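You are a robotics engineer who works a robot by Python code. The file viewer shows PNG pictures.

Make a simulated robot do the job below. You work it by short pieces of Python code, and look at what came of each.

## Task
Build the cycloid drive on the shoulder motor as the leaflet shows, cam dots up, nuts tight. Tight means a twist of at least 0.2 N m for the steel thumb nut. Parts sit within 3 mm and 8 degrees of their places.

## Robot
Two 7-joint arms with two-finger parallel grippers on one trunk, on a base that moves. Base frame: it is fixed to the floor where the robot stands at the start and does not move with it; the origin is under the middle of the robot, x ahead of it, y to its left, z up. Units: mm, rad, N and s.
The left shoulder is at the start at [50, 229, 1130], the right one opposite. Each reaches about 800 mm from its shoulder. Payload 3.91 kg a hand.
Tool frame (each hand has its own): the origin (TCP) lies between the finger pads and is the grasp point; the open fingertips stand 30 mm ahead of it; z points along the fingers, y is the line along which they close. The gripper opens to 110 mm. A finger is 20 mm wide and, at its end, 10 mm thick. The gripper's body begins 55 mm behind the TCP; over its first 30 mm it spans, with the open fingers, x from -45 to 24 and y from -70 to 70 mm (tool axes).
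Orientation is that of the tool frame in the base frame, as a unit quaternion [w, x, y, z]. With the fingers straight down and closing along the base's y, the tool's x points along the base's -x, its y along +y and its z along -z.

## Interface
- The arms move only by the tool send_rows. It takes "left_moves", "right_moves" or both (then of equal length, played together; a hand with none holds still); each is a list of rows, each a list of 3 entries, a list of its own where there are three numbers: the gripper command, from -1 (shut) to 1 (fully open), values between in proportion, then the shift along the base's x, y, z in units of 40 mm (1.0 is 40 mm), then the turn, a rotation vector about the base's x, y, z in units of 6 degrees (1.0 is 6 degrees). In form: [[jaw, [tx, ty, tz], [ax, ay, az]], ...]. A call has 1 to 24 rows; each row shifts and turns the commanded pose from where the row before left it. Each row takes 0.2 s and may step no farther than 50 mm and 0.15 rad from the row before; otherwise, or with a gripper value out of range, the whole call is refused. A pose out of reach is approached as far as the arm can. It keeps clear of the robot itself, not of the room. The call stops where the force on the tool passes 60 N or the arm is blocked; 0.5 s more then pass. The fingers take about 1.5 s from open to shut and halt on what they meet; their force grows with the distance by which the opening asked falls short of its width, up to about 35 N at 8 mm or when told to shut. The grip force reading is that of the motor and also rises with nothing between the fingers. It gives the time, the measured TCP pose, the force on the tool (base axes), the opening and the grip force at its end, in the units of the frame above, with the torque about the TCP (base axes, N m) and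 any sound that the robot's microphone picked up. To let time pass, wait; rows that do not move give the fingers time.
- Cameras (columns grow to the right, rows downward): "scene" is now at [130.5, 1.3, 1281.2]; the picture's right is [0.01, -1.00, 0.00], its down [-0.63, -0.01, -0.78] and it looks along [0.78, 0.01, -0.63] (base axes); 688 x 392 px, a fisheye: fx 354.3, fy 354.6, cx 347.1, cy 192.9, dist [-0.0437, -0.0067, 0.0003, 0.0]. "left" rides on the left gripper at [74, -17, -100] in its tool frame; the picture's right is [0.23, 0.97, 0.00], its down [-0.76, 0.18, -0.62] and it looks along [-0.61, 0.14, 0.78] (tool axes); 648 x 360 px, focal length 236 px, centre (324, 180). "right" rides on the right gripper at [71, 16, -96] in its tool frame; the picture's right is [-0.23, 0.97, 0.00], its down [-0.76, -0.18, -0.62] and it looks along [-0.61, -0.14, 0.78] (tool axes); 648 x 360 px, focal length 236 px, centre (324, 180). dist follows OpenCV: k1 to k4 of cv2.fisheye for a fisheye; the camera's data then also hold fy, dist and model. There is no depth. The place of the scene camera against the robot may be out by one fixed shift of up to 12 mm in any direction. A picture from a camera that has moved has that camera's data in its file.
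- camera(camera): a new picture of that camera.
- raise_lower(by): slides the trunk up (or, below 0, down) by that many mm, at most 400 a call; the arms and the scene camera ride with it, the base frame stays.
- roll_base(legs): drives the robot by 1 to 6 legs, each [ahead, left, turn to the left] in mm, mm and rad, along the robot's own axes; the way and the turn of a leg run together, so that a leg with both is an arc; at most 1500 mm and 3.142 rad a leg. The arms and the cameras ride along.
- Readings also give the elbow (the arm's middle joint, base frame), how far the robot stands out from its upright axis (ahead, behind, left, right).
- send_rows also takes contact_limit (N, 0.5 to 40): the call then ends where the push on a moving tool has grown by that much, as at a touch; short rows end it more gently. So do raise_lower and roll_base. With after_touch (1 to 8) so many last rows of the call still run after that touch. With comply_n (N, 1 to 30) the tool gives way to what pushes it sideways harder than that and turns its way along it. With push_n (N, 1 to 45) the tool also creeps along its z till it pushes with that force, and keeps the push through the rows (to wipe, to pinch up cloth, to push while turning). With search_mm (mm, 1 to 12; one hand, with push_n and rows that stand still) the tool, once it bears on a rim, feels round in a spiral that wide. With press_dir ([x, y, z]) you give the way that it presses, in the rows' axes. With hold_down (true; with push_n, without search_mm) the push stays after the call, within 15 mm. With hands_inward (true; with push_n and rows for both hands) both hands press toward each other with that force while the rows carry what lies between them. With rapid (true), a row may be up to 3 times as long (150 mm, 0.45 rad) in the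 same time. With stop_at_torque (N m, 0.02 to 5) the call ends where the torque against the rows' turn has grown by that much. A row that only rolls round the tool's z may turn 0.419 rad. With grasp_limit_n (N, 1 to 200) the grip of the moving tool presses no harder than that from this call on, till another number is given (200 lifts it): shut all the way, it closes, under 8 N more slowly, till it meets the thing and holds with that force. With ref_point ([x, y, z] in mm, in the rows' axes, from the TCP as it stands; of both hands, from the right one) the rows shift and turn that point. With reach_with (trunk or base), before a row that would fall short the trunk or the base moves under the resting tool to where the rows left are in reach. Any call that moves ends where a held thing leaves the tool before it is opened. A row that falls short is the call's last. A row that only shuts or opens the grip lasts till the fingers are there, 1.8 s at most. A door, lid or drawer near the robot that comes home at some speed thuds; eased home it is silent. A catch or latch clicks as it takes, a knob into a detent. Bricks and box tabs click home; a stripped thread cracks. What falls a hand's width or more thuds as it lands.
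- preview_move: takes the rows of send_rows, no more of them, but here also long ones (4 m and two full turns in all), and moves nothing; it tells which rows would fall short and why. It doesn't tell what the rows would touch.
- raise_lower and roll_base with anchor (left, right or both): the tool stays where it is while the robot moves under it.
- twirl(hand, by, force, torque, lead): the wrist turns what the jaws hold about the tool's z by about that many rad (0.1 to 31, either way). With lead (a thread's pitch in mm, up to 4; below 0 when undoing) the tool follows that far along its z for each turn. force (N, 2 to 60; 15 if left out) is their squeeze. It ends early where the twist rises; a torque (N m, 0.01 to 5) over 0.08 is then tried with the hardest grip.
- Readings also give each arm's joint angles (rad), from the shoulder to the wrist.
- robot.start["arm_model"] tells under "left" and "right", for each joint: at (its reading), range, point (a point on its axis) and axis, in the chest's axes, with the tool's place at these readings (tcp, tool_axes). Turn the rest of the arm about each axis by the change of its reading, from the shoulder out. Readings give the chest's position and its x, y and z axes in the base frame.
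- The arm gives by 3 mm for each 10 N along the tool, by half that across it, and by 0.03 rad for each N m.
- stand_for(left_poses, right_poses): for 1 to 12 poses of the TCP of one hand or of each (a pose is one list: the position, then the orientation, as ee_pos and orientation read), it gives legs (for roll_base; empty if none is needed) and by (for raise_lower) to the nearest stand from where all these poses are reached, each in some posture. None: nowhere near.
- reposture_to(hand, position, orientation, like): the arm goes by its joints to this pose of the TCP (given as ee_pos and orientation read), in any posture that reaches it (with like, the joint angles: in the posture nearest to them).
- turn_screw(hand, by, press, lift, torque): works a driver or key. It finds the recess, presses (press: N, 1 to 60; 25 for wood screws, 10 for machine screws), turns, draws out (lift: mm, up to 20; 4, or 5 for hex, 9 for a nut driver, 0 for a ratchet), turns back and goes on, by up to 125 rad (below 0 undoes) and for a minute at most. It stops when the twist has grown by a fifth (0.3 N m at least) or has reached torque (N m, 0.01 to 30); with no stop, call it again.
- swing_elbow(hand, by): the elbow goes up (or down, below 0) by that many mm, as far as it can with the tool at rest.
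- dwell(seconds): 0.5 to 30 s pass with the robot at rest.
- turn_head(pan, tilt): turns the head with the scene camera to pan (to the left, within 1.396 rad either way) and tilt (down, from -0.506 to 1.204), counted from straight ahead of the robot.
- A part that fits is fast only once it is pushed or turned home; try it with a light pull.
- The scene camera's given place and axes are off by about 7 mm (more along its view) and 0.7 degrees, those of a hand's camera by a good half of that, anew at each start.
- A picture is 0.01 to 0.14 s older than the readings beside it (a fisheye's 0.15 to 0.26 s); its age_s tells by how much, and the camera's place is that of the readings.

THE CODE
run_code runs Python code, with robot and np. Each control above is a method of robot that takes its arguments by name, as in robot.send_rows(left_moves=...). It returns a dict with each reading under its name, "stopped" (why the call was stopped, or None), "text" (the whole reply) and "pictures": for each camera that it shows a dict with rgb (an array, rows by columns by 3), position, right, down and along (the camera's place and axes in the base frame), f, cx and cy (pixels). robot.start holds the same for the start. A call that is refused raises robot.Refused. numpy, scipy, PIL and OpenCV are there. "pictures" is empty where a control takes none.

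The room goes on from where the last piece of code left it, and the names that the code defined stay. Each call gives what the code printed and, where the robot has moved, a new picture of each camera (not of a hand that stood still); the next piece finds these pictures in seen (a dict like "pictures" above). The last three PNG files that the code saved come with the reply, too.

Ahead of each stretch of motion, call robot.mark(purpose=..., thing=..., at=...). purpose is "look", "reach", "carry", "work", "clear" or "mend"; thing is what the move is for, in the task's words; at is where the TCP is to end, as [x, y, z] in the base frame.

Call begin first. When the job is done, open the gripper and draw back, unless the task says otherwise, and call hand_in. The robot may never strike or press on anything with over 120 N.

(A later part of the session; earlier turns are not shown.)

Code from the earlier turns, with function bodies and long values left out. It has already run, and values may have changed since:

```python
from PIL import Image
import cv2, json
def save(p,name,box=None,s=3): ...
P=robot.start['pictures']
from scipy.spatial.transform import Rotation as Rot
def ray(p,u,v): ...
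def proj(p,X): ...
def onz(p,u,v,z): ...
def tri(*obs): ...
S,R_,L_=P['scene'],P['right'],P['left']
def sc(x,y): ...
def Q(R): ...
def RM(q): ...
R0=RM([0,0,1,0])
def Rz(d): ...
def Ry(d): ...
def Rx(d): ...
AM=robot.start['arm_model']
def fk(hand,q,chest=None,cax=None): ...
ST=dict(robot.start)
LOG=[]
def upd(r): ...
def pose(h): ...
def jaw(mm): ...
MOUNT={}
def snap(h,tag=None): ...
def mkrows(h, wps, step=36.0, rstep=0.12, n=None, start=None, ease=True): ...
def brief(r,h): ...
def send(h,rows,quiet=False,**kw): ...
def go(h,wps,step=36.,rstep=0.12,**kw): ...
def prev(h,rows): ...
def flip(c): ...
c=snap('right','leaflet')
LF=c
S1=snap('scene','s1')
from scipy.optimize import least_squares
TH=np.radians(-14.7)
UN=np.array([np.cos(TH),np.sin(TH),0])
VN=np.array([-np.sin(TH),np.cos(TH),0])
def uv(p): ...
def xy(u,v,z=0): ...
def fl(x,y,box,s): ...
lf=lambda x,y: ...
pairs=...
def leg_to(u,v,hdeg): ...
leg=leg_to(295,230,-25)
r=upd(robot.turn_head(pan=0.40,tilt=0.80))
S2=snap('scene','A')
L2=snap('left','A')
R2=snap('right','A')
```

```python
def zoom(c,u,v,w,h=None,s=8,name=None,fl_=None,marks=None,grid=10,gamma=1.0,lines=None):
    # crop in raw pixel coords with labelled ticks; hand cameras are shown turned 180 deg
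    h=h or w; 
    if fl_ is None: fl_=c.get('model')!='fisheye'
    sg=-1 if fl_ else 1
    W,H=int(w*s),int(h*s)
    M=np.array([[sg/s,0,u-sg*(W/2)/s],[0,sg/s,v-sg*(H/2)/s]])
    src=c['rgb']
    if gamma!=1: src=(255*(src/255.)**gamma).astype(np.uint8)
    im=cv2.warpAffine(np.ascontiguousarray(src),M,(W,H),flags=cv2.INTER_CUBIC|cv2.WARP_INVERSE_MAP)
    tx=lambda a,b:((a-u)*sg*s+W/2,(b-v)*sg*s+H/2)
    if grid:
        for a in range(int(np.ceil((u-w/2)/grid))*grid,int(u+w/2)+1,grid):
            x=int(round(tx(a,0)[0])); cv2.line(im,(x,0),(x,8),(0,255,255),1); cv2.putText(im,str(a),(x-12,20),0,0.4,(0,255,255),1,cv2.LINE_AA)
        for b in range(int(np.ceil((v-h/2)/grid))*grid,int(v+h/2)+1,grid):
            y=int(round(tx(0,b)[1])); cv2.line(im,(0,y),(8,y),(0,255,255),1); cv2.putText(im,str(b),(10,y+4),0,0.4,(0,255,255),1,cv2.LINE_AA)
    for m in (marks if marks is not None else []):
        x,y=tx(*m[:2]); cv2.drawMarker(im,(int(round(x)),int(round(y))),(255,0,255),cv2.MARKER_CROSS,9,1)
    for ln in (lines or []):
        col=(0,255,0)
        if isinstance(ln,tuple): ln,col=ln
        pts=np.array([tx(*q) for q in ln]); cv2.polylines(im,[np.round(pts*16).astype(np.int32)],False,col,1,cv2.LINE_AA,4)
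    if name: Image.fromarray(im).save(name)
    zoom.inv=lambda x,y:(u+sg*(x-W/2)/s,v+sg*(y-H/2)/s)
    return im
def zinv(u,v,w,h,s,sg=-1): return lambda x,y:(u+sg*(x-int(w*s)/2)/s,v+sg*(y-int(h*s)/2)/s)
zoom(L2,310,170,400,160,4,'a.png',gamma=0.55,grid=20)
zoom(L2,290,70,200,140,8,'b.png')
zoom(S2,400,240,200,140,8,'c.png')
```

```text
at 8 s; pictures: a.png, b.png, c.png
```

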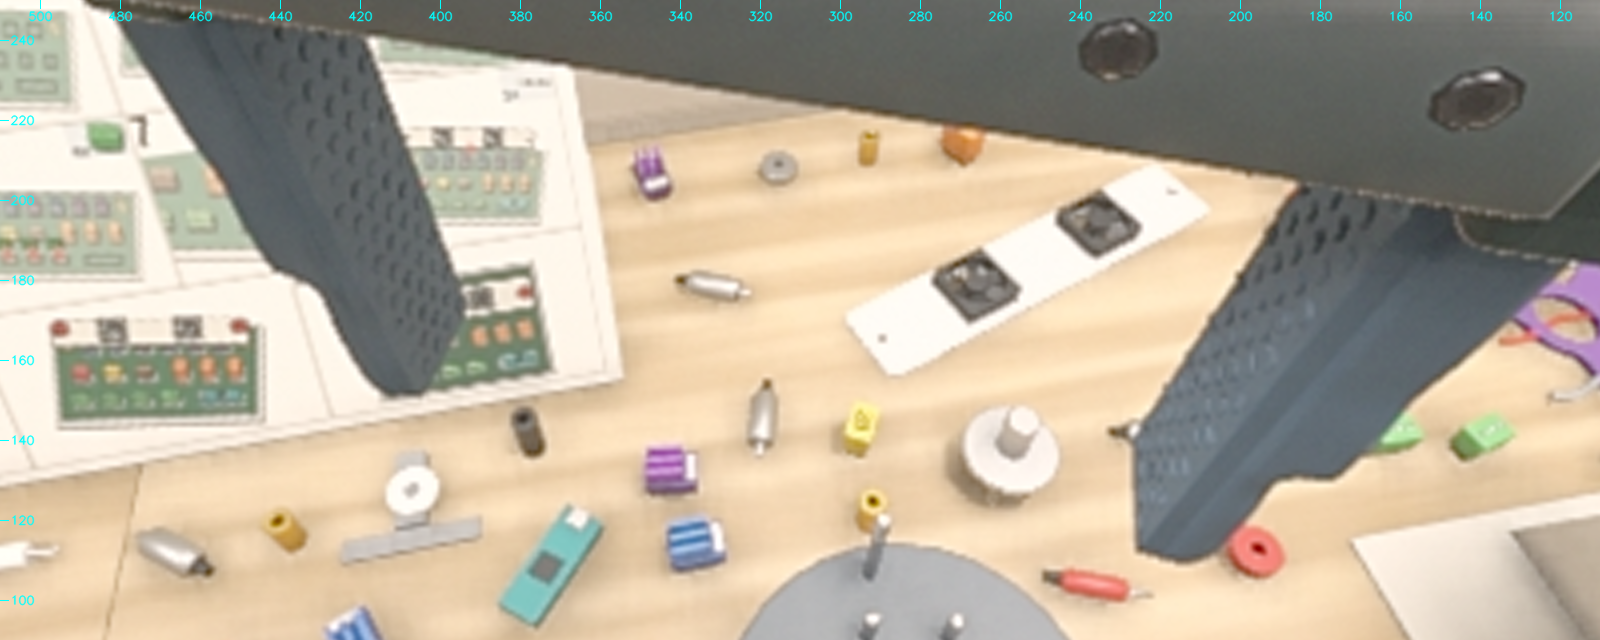

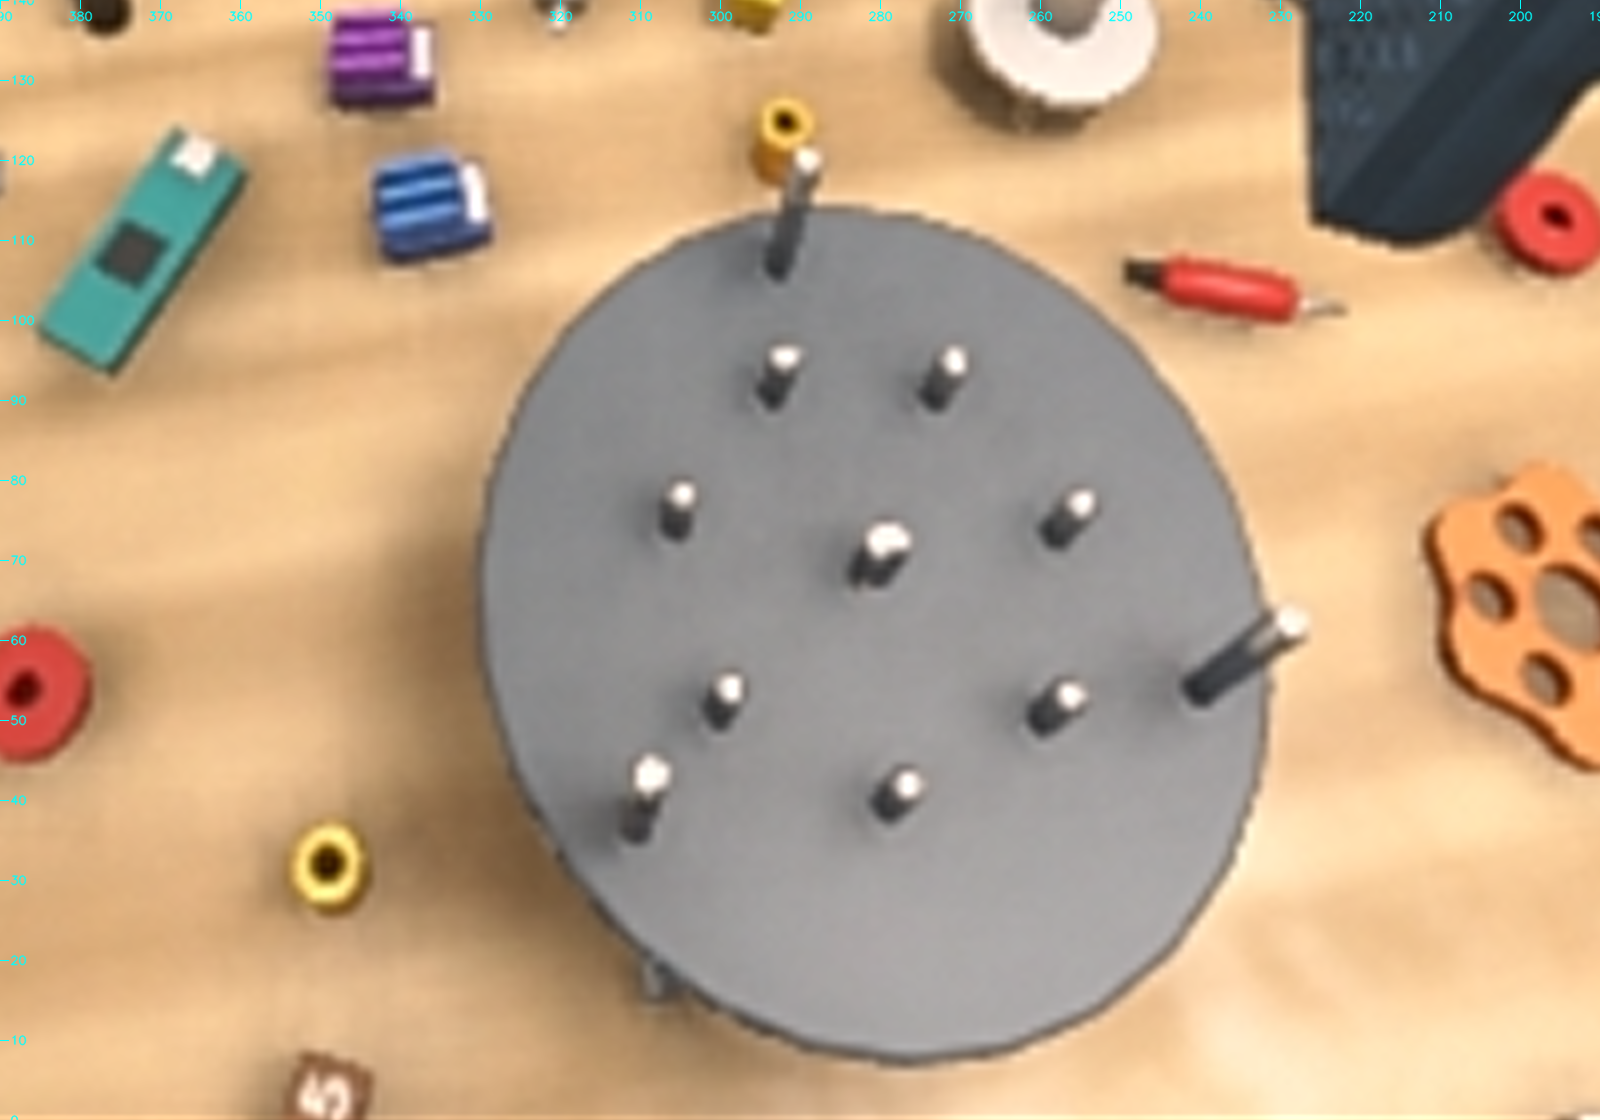

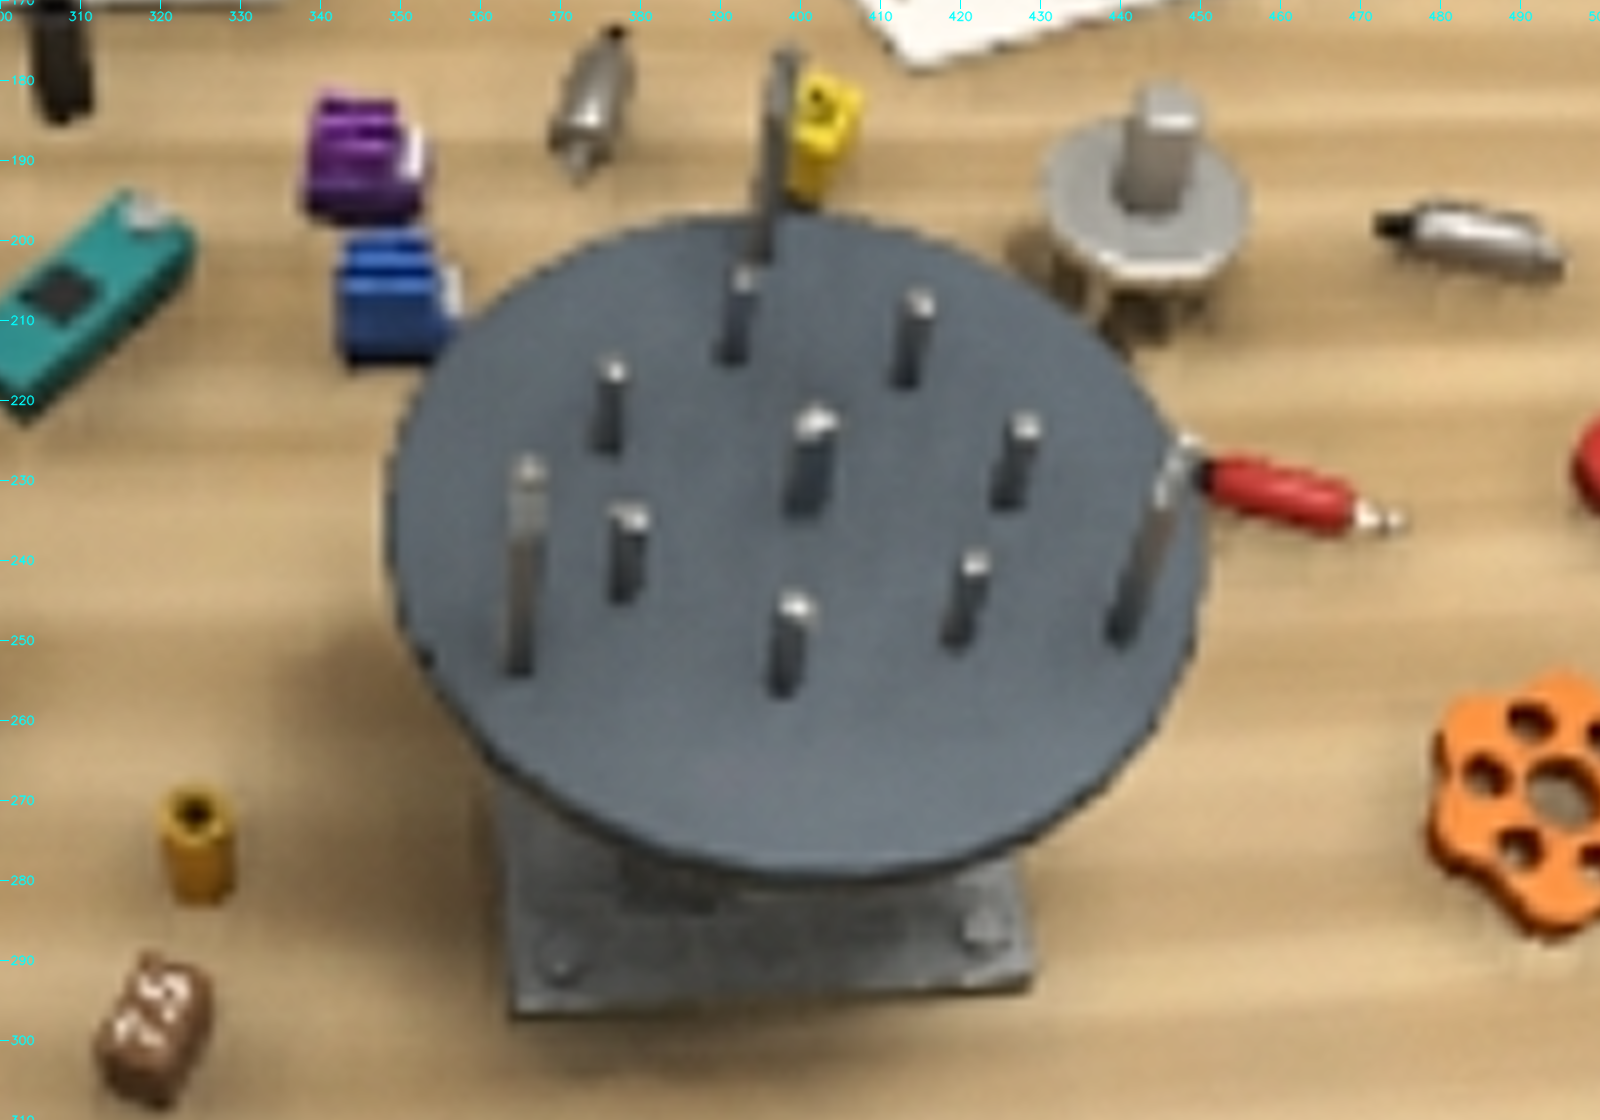

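```python
for nm,c,h in(('S',S,'scene'),('L0',L_,'left'),('R0',R_,'right')):
    c=dict(c); c['hand']=h; c['tag']=nm; c['base']=[0,0,0]; c['id']=len(LOG); c['gap']=109.9; LOG.append(c)
S,L_,R_=LOG[-3:]
for c in LOG: c['stand']=0 if c['base'][0]<100 else 1
def tool_of(c):
    Rc=np.stack([c['right'],c['down'],c['along']],1); U,_,Vt=np.linalg.svd(Rc); Rc=U@Vt
    mp,mR=MOUNT[c['hand']]; U,_,Vt=np.linalg.svd(mR); mR=U@Vt
    R=Rc@mR.T; return c['position']-R@mp,R
p,R=tool_of(L2); print(p,L2['tcp'],Rot.from_matrix(R@L2['R'].T).as_rotvec()*1000, MOUNT)
mk=proj(L2,[p+R@np.array([x,y,z]) for x in(-10,10) for y in(-55,55,-65,65) for z in (30,0)])
a=zoom(L2,200,150,100,100,8,marks=mk,gamma=0.5); b=zoom(L2,420,185,100,100,8,marks=mk,gamma=0.5)
Image.fromarray(np.hstack([b,a])).save('a.png')
zoom(S2,220,270,200,160,7,'b.png')
zoom(L2,470,80,220,160,7,'c.png')
```

```text
[ 742.88    6.7  1160.66] [ 743.9    6.8 1160.3] [ 0.55  1.77 -1.37] {'left': (array([ 73.4, -16.8, -99.6]), array([[ 0.23, -0.76, -0.61],
       [ 0.97,  0.18,  0.14],
       [ 0.  , -0.62,  0.78]])), 'right': (array([ 70.7,  18.1, -95.3]), array([[-0.23, -0.76, -0.61],
       [ 0.97, -0.18, -0.14],
       [-0.  , -0.62,  0.78]]))}
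at 8 s; pictures: a.png, b.png, c.png
```

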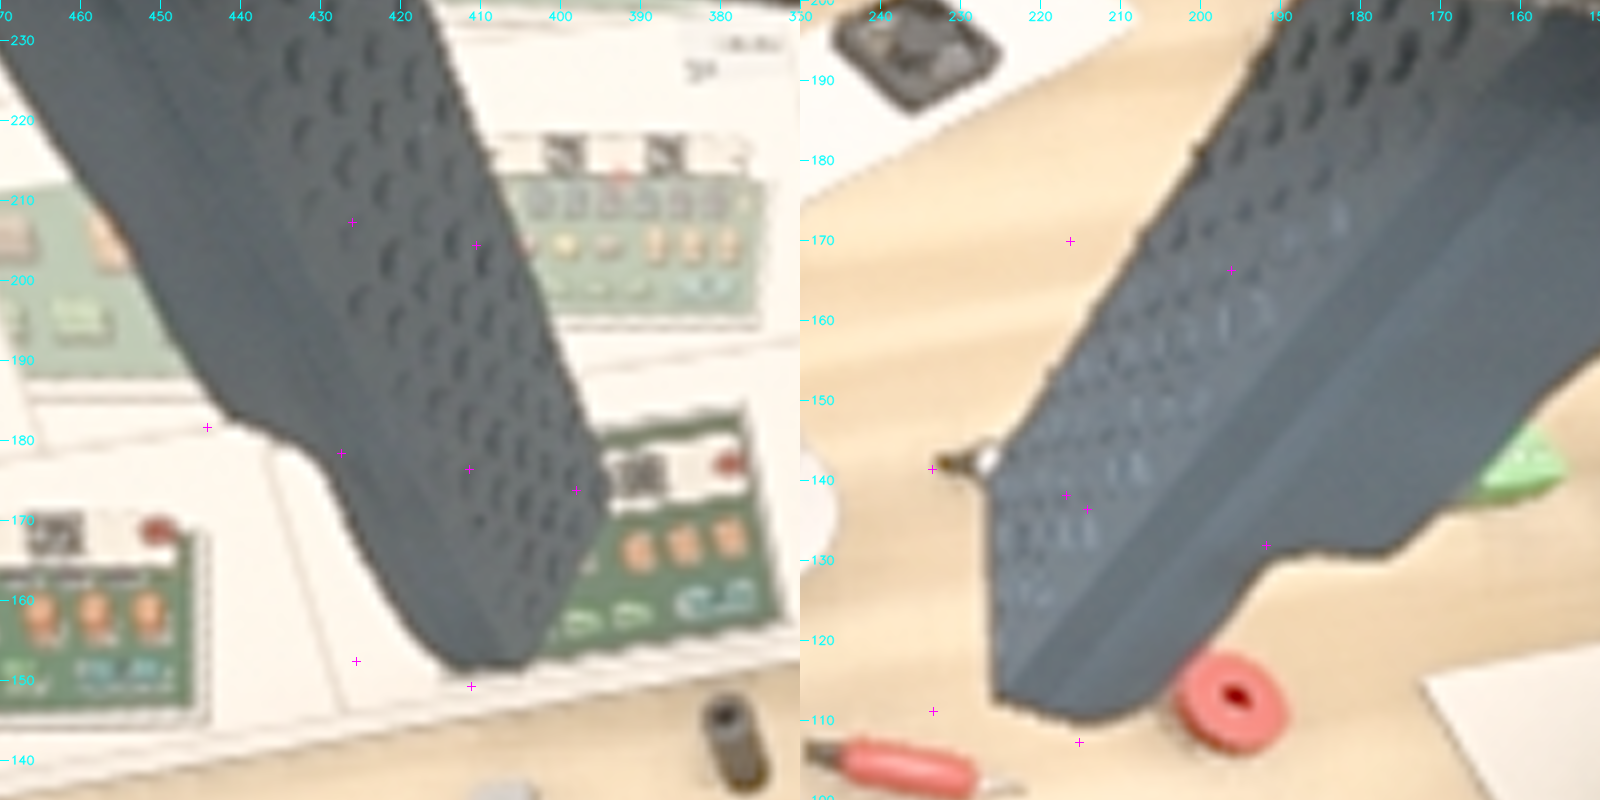

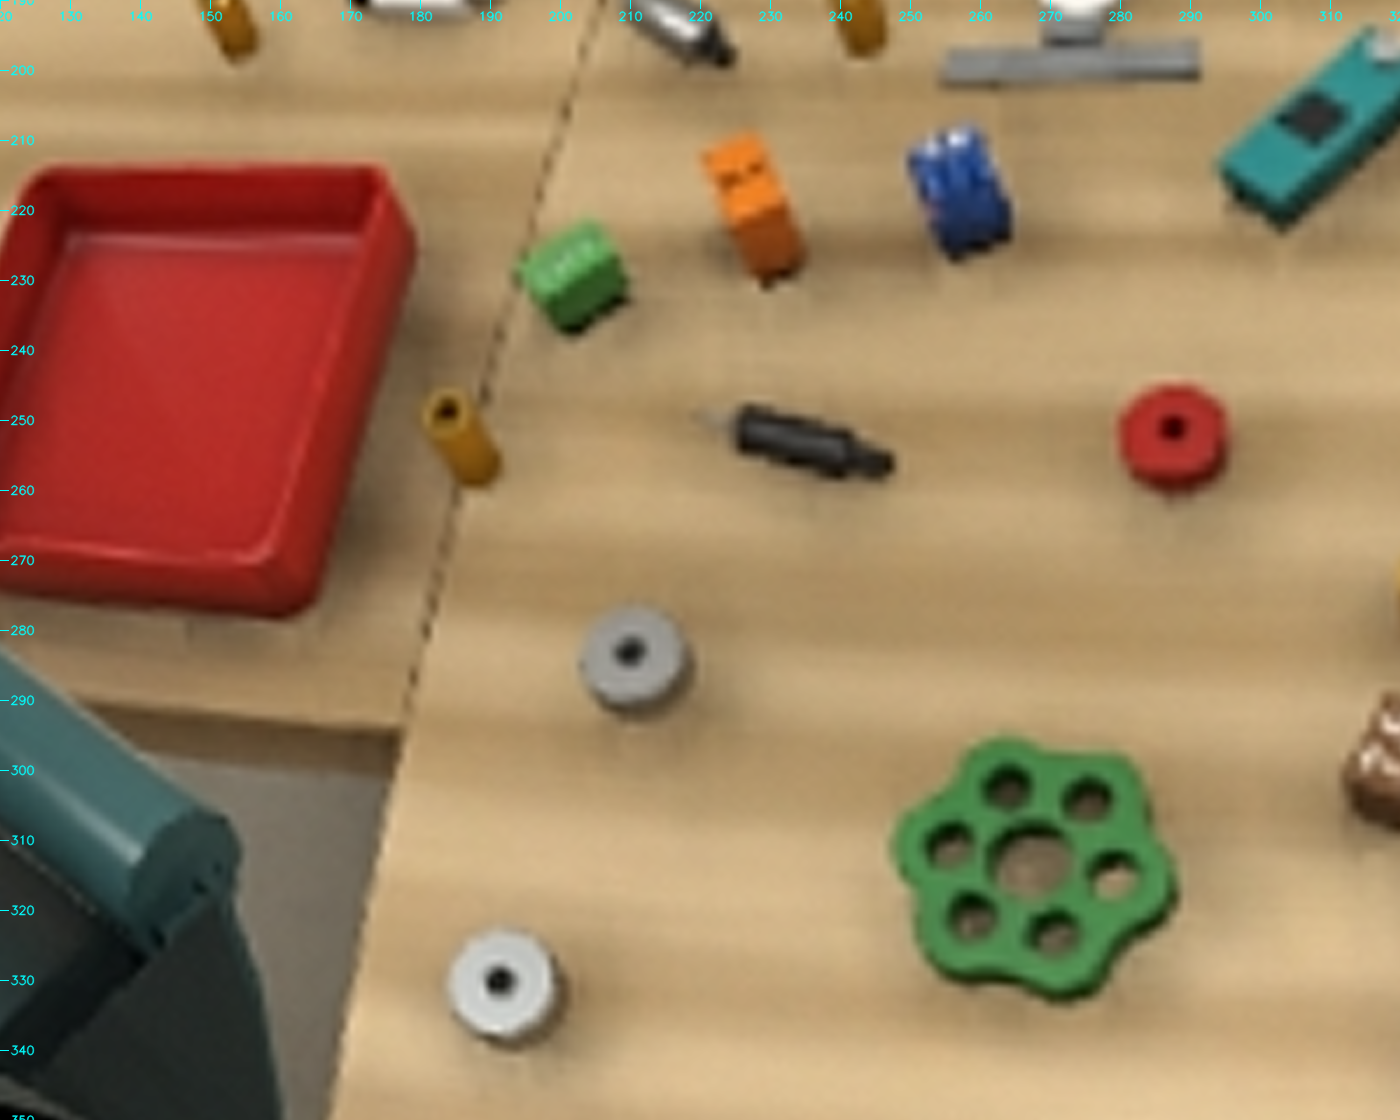

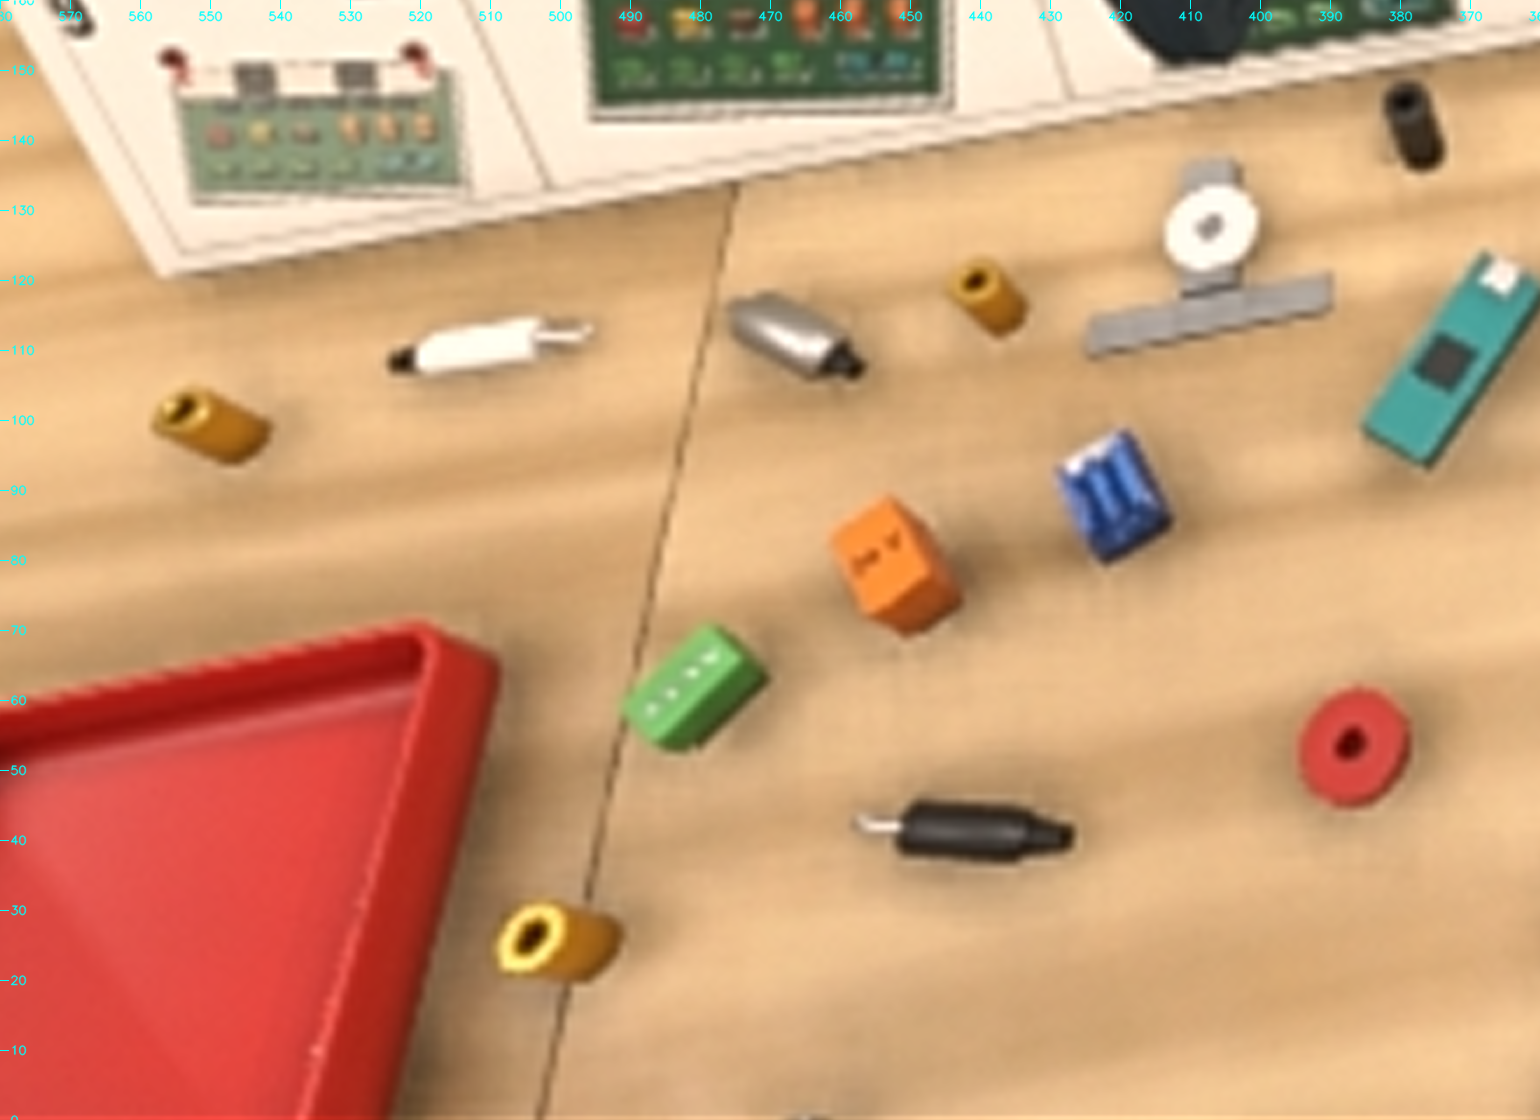

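```python
OBS=[]  # (pic id, name, u, v, sigma)
def add(c,f,d,sig=0.4):
    for k,(x,y) in d.items():
        u,v=f(x,y)
        OBS[:]=[o for o in OBS if not(o[0]==c['id'] and o[1]==k)]
        OBS.append((c['id'],k,u,v,sig))
add(L2,zinv(290,70,200,140,8),dict(p5=(786,357),p4=(954,360),p3=(1081,501),p2=(1070,695),p1=(907,783),p7=(729,687),p6=(682,495),shaft=(887,540),s1=(651,775),s2=(1291,622),s3=(806,160),a=(327,864),g=(786,122),red2=(1555,215)),0.3)
add(L2,zinv(470,80,220,160,7),dict(c=(532,937),d=(181,409),e=(976,281),washer=(1210,227),sp1=(1406,102),red1=(1351,743)),0.3)
add(L2,zinv(310,170,400,160,4),dict(nut3=(777,166),f=(869,134),carrier=(1021,417),h1=(882,338),h2=(1172,191)),0.5)
add(S2,zinv(400,240,200,140,8,1),dict(p5=(743,279),p4=(920,303),p3=(1026,427),p2=(974,565),p1=(796,606),p7=(631,516),p6=(614,371),shaft=(816,420),s1=(529,467),s2=(1190,443),s3=(787,58),a=(195,812),carrier=(1168,107)),0.4)
add(S2,zinv(220,270,200,160,7,1),dict(c=(447,410),red1=(1174,428),nut2=(630,651),nut1=(500,981)),0.3)
add(S2,lambda x,y:((x+.5)/2.3-.5,(y+.5)/2.3-.5),dict(b=(842,779),d=(349,435),e=(557,431),f=(958,273),nut3=(896,284),red2=(1160,523),washer=(632,431),sp1=(707,395),sp2=(1101,271),sp3=(1148,274),h1=(949,387),h2=(1150,338),bearing=(1111,753)),0.7)
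add(LF,lf,dict(s1=(42,440),s2=(535,432),s3=(581,215),shaft=(465,436),p1=(305,555),p2=(470,528),p3=(614,440),p4=(632,368),p5=(538,354),p6=(388,403),p7=(275,491),carrier=(1090,305),nut3=(1107,120),e=(238,321),washer=(425,329),g=(888,391),red2=(1352,524),sp2=(1473,86),sp1=(578,264),h1=(1086,272)),0.5)
add(S,sc,dict(s1=(741,268),s2=(979,310),s3=(893,197),shaft=(868,305),p1=(835,346),p2=(909,348),p3=(948,319),nut3=(1020,158),washer=(580,248),nut1=(182,522),nut2=(288,428),red1=(549,392),red2=(1288,484),b=(676,622),a=(631,448),bearing=(1080,715),h1=(1042,288)),0.6)
add(R2,lambda x,y:fl(x,y,(0,100),2.4),dict(red2=(473,517),carrier=(234,499),nut3=(141,373),f=(235,326),sp2=(423,254),sp3=(480,234),h1=(192,479),h2=(486,295)),0.7)
add(R_,lambda x,y:fl(x,y,(0,60),4.4),dict(nut1=(355,577),nut2=(494,453),c=(440,361),d=(397,205),red2=(1431,358),bearing=(1232,620)),0.5)
add(L_,lambda x,y:fl(x,y,(250,100),4),dict(nut1=(220,264),nut2=(304,192),red1=(504,196),a=(572,260),b=(606,425),red2=(1136,381),bearing=(936,573)),0.5)
# finger corners in the tool frame: name F+-(y side) n/f (near/far from camera)
add(L2,lambda x,y:(x,y),{'F-n':(225.6,112.2),'F-f':(226.8,140.6),'F+n':(403.5,151.3),'F+f':(393.6,174.0)},0.8)
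for c in LOG:
    if c['hand']!='scene' and 'gap' not in c: c['gap']=109.9
def camR(c):
    U,_,Vt=np.linalg.svd(np.stack([c['right'],c['down'],c['along']],1)); return U@Vt
def pj(c,pos,Rc,X):
    d=dict(c); d.update(position=pos,right=Rc[:,0],down=Rc[:,1],along=Rc[:,2]); return d if X is None else proj(d,X)
CAL={'left':np.zeros(6),'right':np.zeros(6),'scene':np.zeros(6)}; LM={}; DP={}; DS={}
MOT=np.array([729.5,-61.5,35,np.radians(150),912,58,np.radians(103),940,914.])
def motor_pts(m):
    d={}
    for i in range(7): a=m[3]+i*2*np.pi/7; d['p%d'%(i+1)]=np.array([m[0]+m[2]*np.cos(a),m[1]+m[2]*np.sin(a),m[4]])
    for i in range(3): a=m[6]+i*2*np.pi/3; d['s%d'%(i+1)]=np.array([m[0]+m[5]*np.cos(a),m[1]+m[5]*np.sin(a),m[7]])
    d['shaft']=np.array([m[0],m[1],m[8]]); return d
def corr(c,cal=None,dp=None,ds=None):
    cal=CAL[c['hand']] if cal is None else cal
    Rc=camR(c); pos=c['position']+Rc@cal[:3]; Rc=Rc@Rot.from_rotvec(cal[3:]/1000).as_matrix()
    if dp is not None: pos=pos+dp[:3]; Rc=Rot.from_rotvec(dp[3:]/1000).as_matrix()@Rc
    if ds is not None:
        Z=Rot.from_rotvec([0,0,ds[2]/1000]).as_matrix(); o=np.array([c['base'][0],c['base'][1],0]); pos=Z@(pos-o)+o+np.array([ds[0],ds[1],0]); Rc=Z@Rc
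    return pj(c,pos,Rc,None)
def toolcam(h,cal=None):
    cal=CAL[h] if cal is None else cal
    mp,mR=MOUNT[h]; c=dict(P[h]); return pj(c,mp+mR@cal[:3],mR@Rot.from_rotvec(cal[3:]/1000).as_matrix(),None)
REFSTAND=1
def BA(verbose=True,psig=(0.4,1.5)):
    global MOT
    ids=sorted({o[0] for o in OBS}); mn=set(motor_pts(MOT))
    names=[k for k in sorted({o[1] for o in OBS}) if k not in mn and k[0]!='F' and sum(o[1]==k for o in OBS)>=2]
    stands=sorted({LOG[i]['stand'] for i in ids}-{REFSTAND})
    for k in names:
        if k not in LM: LM[k]=tri(*[(corr(LOG[o[0]]),o[2],o[3]) for o in OBS if o[1]==k])[0]
    x0=np.r_[CAL['left'],CAL['right'],CAL['scene'],MOT,np.concatenate([DP.get(i,np.zeros(6)) for i in ids]),np.concatenate([DS.get(s_,np.zeros(3)) for s_ in stands]),np.concatenate([LM[k] for k in names]),[10,0,30]]
    by={i:[o for o in OBS if o[0]==i and(o[1] in names or o[1] in mn)] for i in ids}; FO=[o for o in OBS if o[1][0]=='F']
    def un(x):
        cal=dict(left=x[:6],right=x[6:12],scene=x[12:18]); m=x[18:27]; j=27
        dp={i:x[j+6*k:j+6*k+6] for k,i in enumerate(ids)}; j+=6*len(ids)
        ds={s_:x[j+3*k:j+3*k+3] for k,s_ in enumerate(stands)}; j+=3*len(stands)
        lm={k:x[j+3*n_:j+3*n_+3] for n_,k in enumerate(names)}; lm.update(motor_pts(m)); return cal,m,dp,ds,lm,x[-3:]
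    def res(x,det=False):
        cal,m,dp,ds,lm,fg=un(x); out=[]; info=[]
        for i in ids:
            c=LOG[i]
            if by[i]:
                cc=corr(c,cal[c['hand']],dp[i],ds.get(c['stand'])); e_=proj(cc,[lm[o[1]] for o in by[i]])-np.array([o[2:4] for o in by[i]])
                out.append((e_/np.array([o[4] for o in by[i]])[:,None]).ravel()); info+=[(i,o[1],ee) for o,ee in zip(by[i],e_)]
            out.append(dp[i]/np.array([psig[0]]*3+[psig[1]]*3)/(2 if c['hand']=='scene' else 1))
        for o in FO:
            c=LOG[o[0]]; X=[fg[0]*(1 if o[1][2]=='n' else -1),(c['gap']/2+fg[1])*(1 if o[1][1]=='+' else -1),fg[2]]
            e_=proj(toolcam(c['hand'],cal[c['hand']]),X)[0]-o[2:4]; out.append(e_/o[4]); info.append((o[0],o[1],e_))
        out+=[cal['left']/[3,3,3,6,6,6],cal['right']/[3,3,3,6,6,6],cal['scene']/[6,6,8,10,10,10],(fg-[10,0,30])/[1,0.7,0.7]]+[d/[4,4,6] for d in ds.values()]
        return info if det else np.concatenate(out)
    so=least_squares(res,x0,loss='soft_l1',f_scale=2,x_scale='jac',max_nfev=30)
    cal,m,dp,ds,lm,fg=un(so.x); CAL.update(cal); MOT=m.copy(); DP.update(dp); DS.update(ds); LM.update(lm)
    sd=np.sqrt(np.diag(np.linalg.pinv(so.jac.T@so.jac)))
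    if verbose:
        inf=res(so.x,True); print('rms',np.sqrt(np.mean([e_[2]**2 for e_ in inf])),'worst',[(a,b,np.round(c_,1)) for a,b,c_ in inf if np.linalg.norm(c_)>1.2])
        for j,h in enumerate(('left','right','scene')): print(h,cal[h],'+-',sd[6*j:6*j+6])
        mm=m.copy(); mm[[3,6]]=np.degrees(mm[[3,6]]); print('motor',mm,'+-',sd[18:27]); print('stands',ds,'finger',fg)
BA()
for k,v in LM.items(): print(k,v,uv(v))
```

```text
rms 0.2909697321225087 worst [(5, 's2', array([ 0.2, -1.6])), (5, 's3', array([ 0.5, -1.6]))]
left [ 3.48 -1.05 -0.14 -5.53  4.   -2.82] +- [0.61 0.66 1.52 2.82 3.17 2.52]
right [-2.64 -5.9  -8.53 -6.15  6.67 -3.65] +- [2.21 1.83 2.18 2.64 3.02 2.61]
scene [-8.89 -1.42 -0.29 -2.07 -4.84  0.63] +- [1.6  1.89 1.95 3.21 3.75 3.24]
motor [728.2  -50.95  36.27 152.31 907.13  59.54 105.21 937.49 909.67] +- [1.18 1.11 0.25 0.   2.65 0.41 0.   2.51 2.68]
stands {0: array([-4.37, -0.8 , -1.33])} finger [ 9.29  0.21 29.78]
a [740.83  57.74 819.33] [701.93 243.84]
b [621.5   32.51 817.09] [592.91 189.15]
bearing [ 580.85 -138.23  801.14] [596.91  13.69]
c [841.78 277.97 820.99] [743.69 482.48]
carrier [ 831.93 -187.95  847.83] [852.39  29.31]
d [1016.23  360.06  821.17] [891.6  606.15]
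e [959.32 162.58 820.07] [886.66 400.7 ]
f [1071.62 -247.44  817.65] [1099.33   32.59]
g [ 836.76 -107.65  819.22] [836.69 108.21]
h1 [ 932.74 -174.68  798.58] [946.53  67.73]
h2 [ 946.67 -413.11  798.28] [1020.51 -159.36]
nut1 [695.6  276.31 808.13] [602.71 443.78]
nut2 [773.13 238.57 807.15] [687.29 426.95]
nut3 [1082.43 -183.08  807.84] [1093.46   97.59]
red1 [800.86 103.83 808.74] [748.3  303.66]
red2 [ 733.37 -271.29  806.21] [778.21 -76.31]
sp1 [955.81  35.34 827.54] [915.55 276.73]
sp2 [1029.74 -397.77  825.49] [1096.97 -123.44]
sp3 [1018.94 -456.96  821.35] [1101.54 -183.44]
washer [955.06 100.87 805.94] [898.21 339.92]
p1 [696.09 -34.1  907.13] [681.95 143.66]
p2 [695.   -65.55 907.13] [688.89 112.96]
p3 [718.92 -86.01 907.13] [717.21  99.24]
p4 [749.83 -80.07 907.13] [745.6  112.83]
p5 [764.45 -52.2  907.13] [752.67 143.5 ]
p6 [751.78 -23.39 907.13] [733.11 168.15]
p7 [721.35 -15.33 907.13] [701.63 168.22]
s1 [712.58   6.5  937.49] [687.6  187.11]
s2 [686.26 -93.21 937.49] [687.45  83.99]
s3 [785.77 -66.14 937.49] [776.83 135.42]
shaft [728.2  -50.95 909.67] [717.3  135.51]
at 8 s; pictures: none, as the robot has not moved
```

```python
STAND=1
_snap=snap
def snap(h,tag=None):
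    c=_snap(h,tag); c['stand']=STAND; return c
def ori(yaw,tilt=0): return Rz(yaw)@Ry(-tilt)@R0   # tilt>0: fingers lean away from the camera side
def mark(purpose,thing,at): robot.mark(purpose=purpose,thing=thing,at=[round(float(x),1) for x in at])
def circ(c,C,r,n=40,R=None):
    a=np.linspace(0,2*np.pi,n+1); o=np.stack([r*np.cos(a),r*np.sin(a),0*a],1)
    if R is not None: o=o@R.T
    return proj(c,np.array(C)+o)
b=LM['b']; tgt=np.array([b[0],b[1],872.])
rows=mkrows('left',[((b[0]+5,b[1],985),ori(-58),jaw(27)),(tgt,ori(-60),None)]); print(len(rows),prev('left',rows))
mark('reach','brass roller',[b[0],b[1],837])
r=send('left',rows); print([l for l in r['text'].split('\n') if 'joint' in l or 'chest' in l])
c=snap('left','hover b'); cc=corr(c); print(tool_of(c)[0],c['tcp'])
u,v=proj(cc,b)[0]
zoom(c,u,v+10,130,110,7,'a.png',lines=[circ(cc,b,6),circ(cc,b-[0,0,22],6)])
```

```text
11 every row is in reach
left t=10.8 pos=[620.9  33.1 871.8] ypr=[-59.9    0.07   0.36] gap=26.7 grip=0.1 F=[0.3, 0.5, 0.8] T=[0.01, -0.02, 0.0] elbow=[838.6, 230.8, 1104.9] stop=None []
['left_joint angles: [1.48, 0.585, -1.778, 2.334, -1.806, 1.443, -1.717]', 'right_joint angles: [1.897, 0.991, -1.346, 2.14, -1.522, 1.843, -1.955]', "left joints allow a turn about the tool's z of: [1.222, -4.887]", 'chest position: [350.9, 141.0, 1134.5]', 'chest axes: [[0.7665, -0.6423, 0.0], [0.6423, 0.7665, -0.0001], [0.0, 0.0, 1.0]]']
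[619.61  31.86 871.42] [620.9  33.1 871.8]
at 11 s; pictures: scene, left, a.png
```

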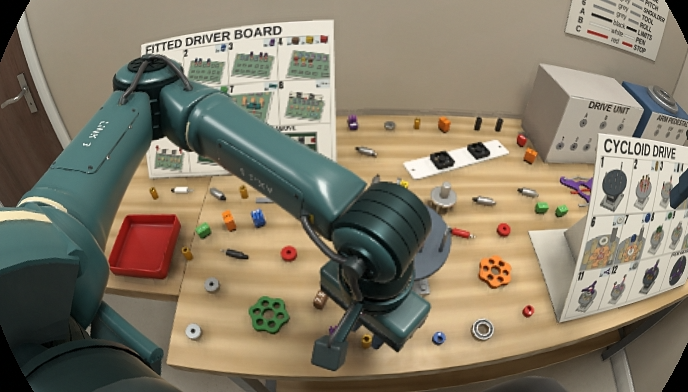

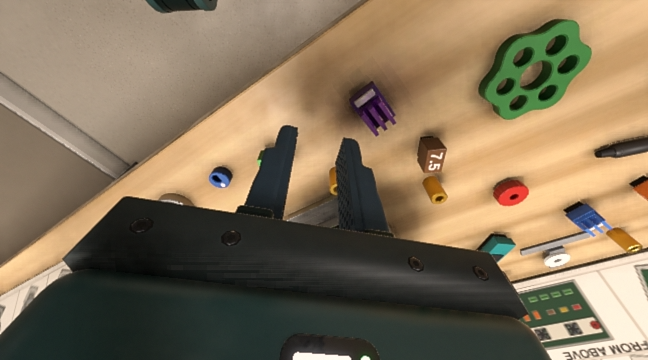

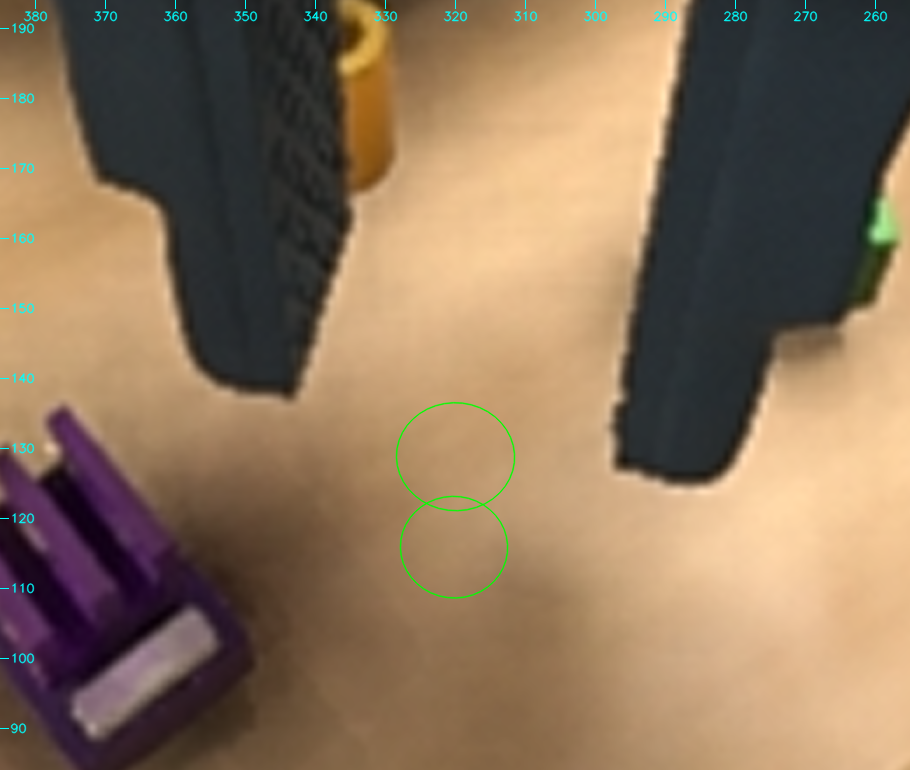

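```python
Hb=c
for k in('a','b','red1','e','washer','bearing'): print(k,proj(cc,LM[k])[0])
print(onz(cc,335,189,819),onz(cc,438,197,819),onz(cc,514,196,808.7))
print(c['position'],c['right'],c['down'],c['along'])
print([o for o in OBS if o[1]=='b'])
S3=snap('scene'); print(proj(corr(S3),[LM['b'],c['tcp']-[0,0,30]]))
zoom(S3,380,320,160,130,6,'a.png')
```

```text
a [439.42 196.4 ]
b [319.98 128.94]
red1 [512.93 194.54]
e [632.3  246.72]
washer [555.96 257.5 ]
bearing [176.45 208.23]
[668.27   0.97 819.  ] [740.95  56.44 819.  ] [803.63 103.82 808.7 ]
[567.8  86.9 970.8] [0.73 0.69 0.  ] [ 0.53 -0.57  0.62] [ 0.43 -0.45 -0.78]
[(2, 'b', 365.804347826087, 338.4130434782609, 0.7), (5, 'b', 339.72222222222223, 217.72222222222223, 0.6), (6, 'b', 245.875, 153.125, 0.5)]
[[365.49 339.16]
 [366.   333.31]]
at 11 s; pictures: a.png
```

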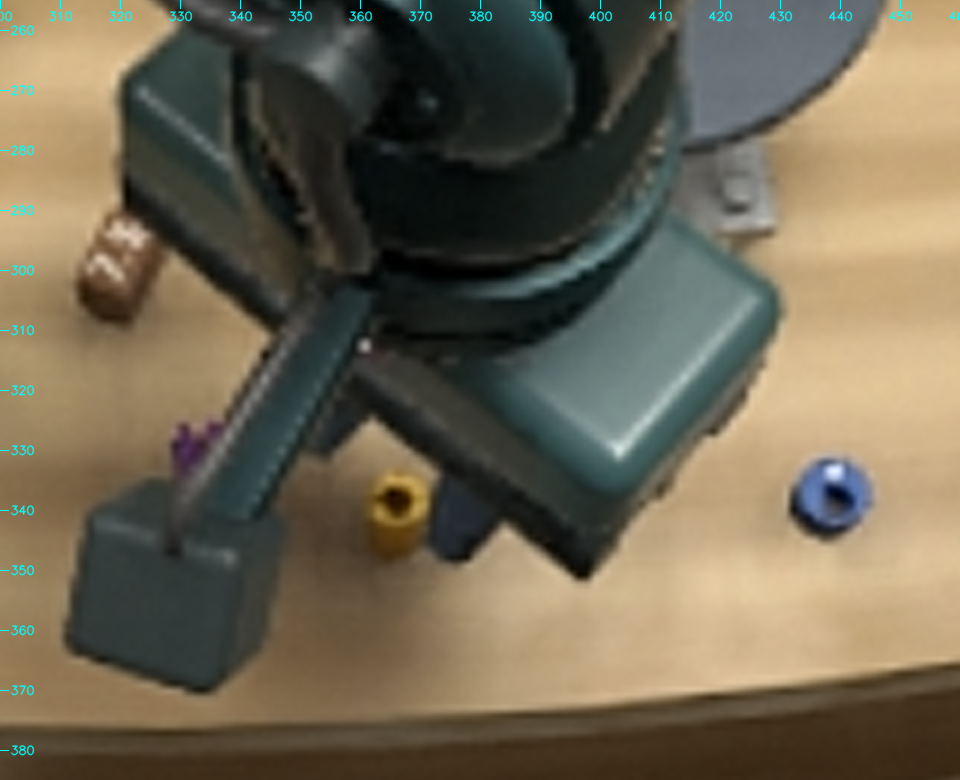

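```python
c2=snap('left'); print(np.abs(c2['rgb'].astype(int)-Hb['rgb']).mean(), c2['age_s'])
zoom(c2,330,150,300,190,5,'a.png',gamma=0.7,grid=20)
print(proj(corr(S3),[onz(cc,335,189,819)]), proj(corr(L2),[onz(cc,335,189,819)]))
zoom(S2,380,320,160,130,6,'b.png')
```

```text
6.598894032921811 0.022
[[376.29 303.82]] [[295.07   1.02]]
at 11 s; pictures: a.png, b.png
```

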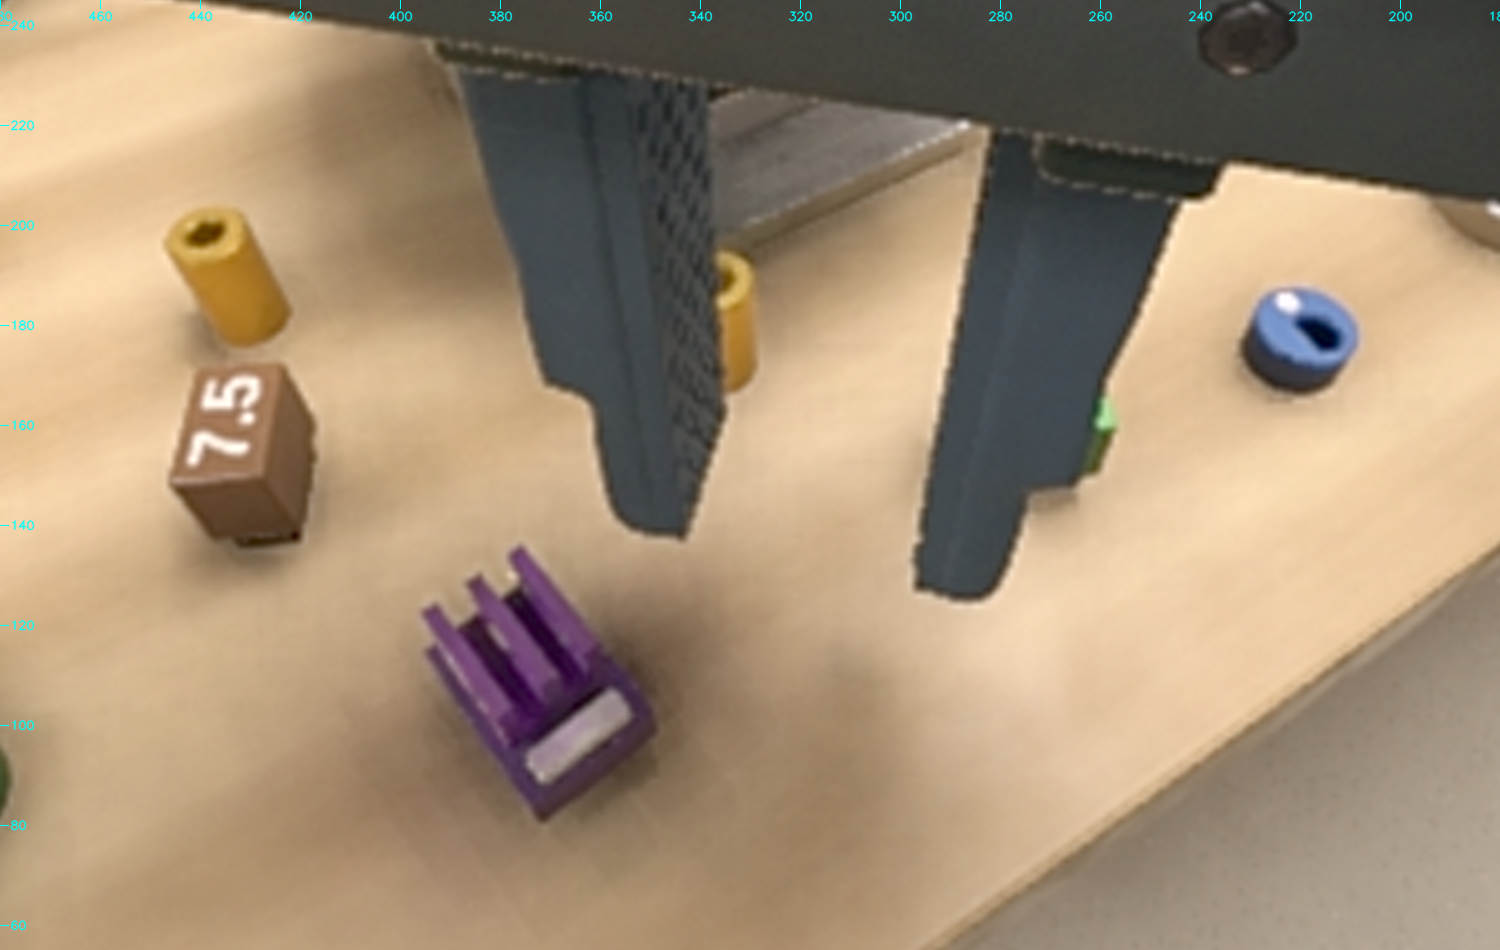

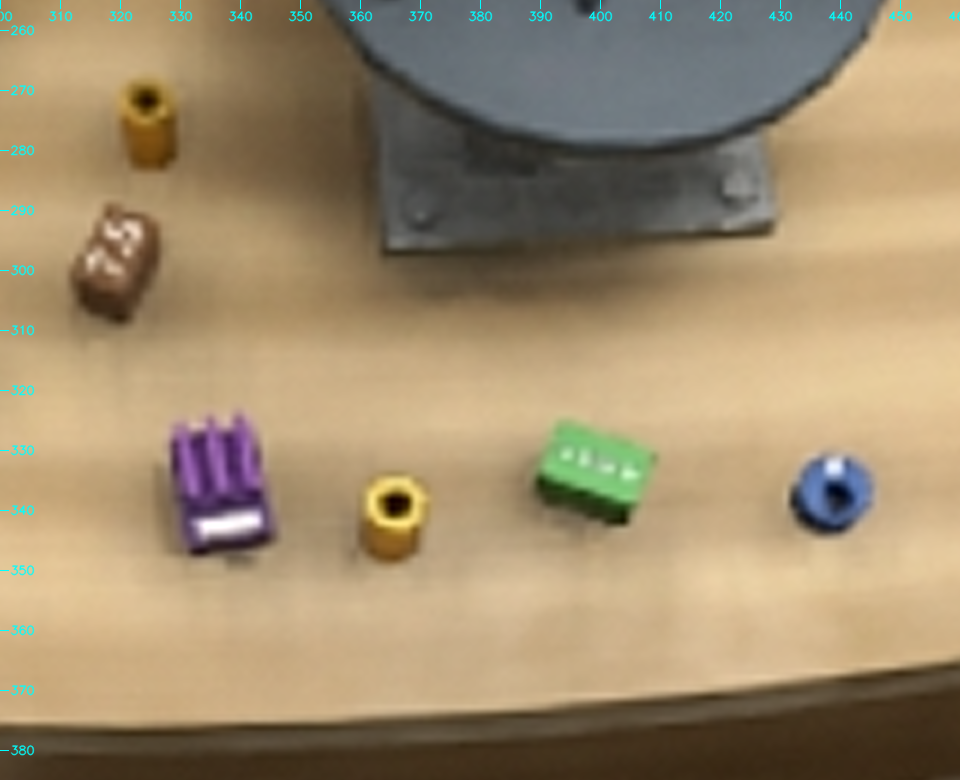

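```python
r=upd(robot.dwell(seconds=0.5)); brief(r,'left')
S4=snap('scene'); c3=snap('left'); print(S4['age_s'],c3['age_s'])
a=zoom(S4,380,320,130,110,5); b_=zoom(c3,330,160,130,110,5,gamma=0.7)
Image.fromarray(np.hstack([a,b_])).save('a.png')
```

```text
left t=11.3 pos=[621.2  32.8 871.8] ypr=[-59.9    0.07   0.36] gap=26.7 grip=0.0 F=[-0.1, -0.2, 1.1] T=[0.01, -0.01, 0.04] elbow=[840.0, 232.5, 1104.3] stop=None []
0.223 0.032
at 11 s; pictures: scene, a.png
```

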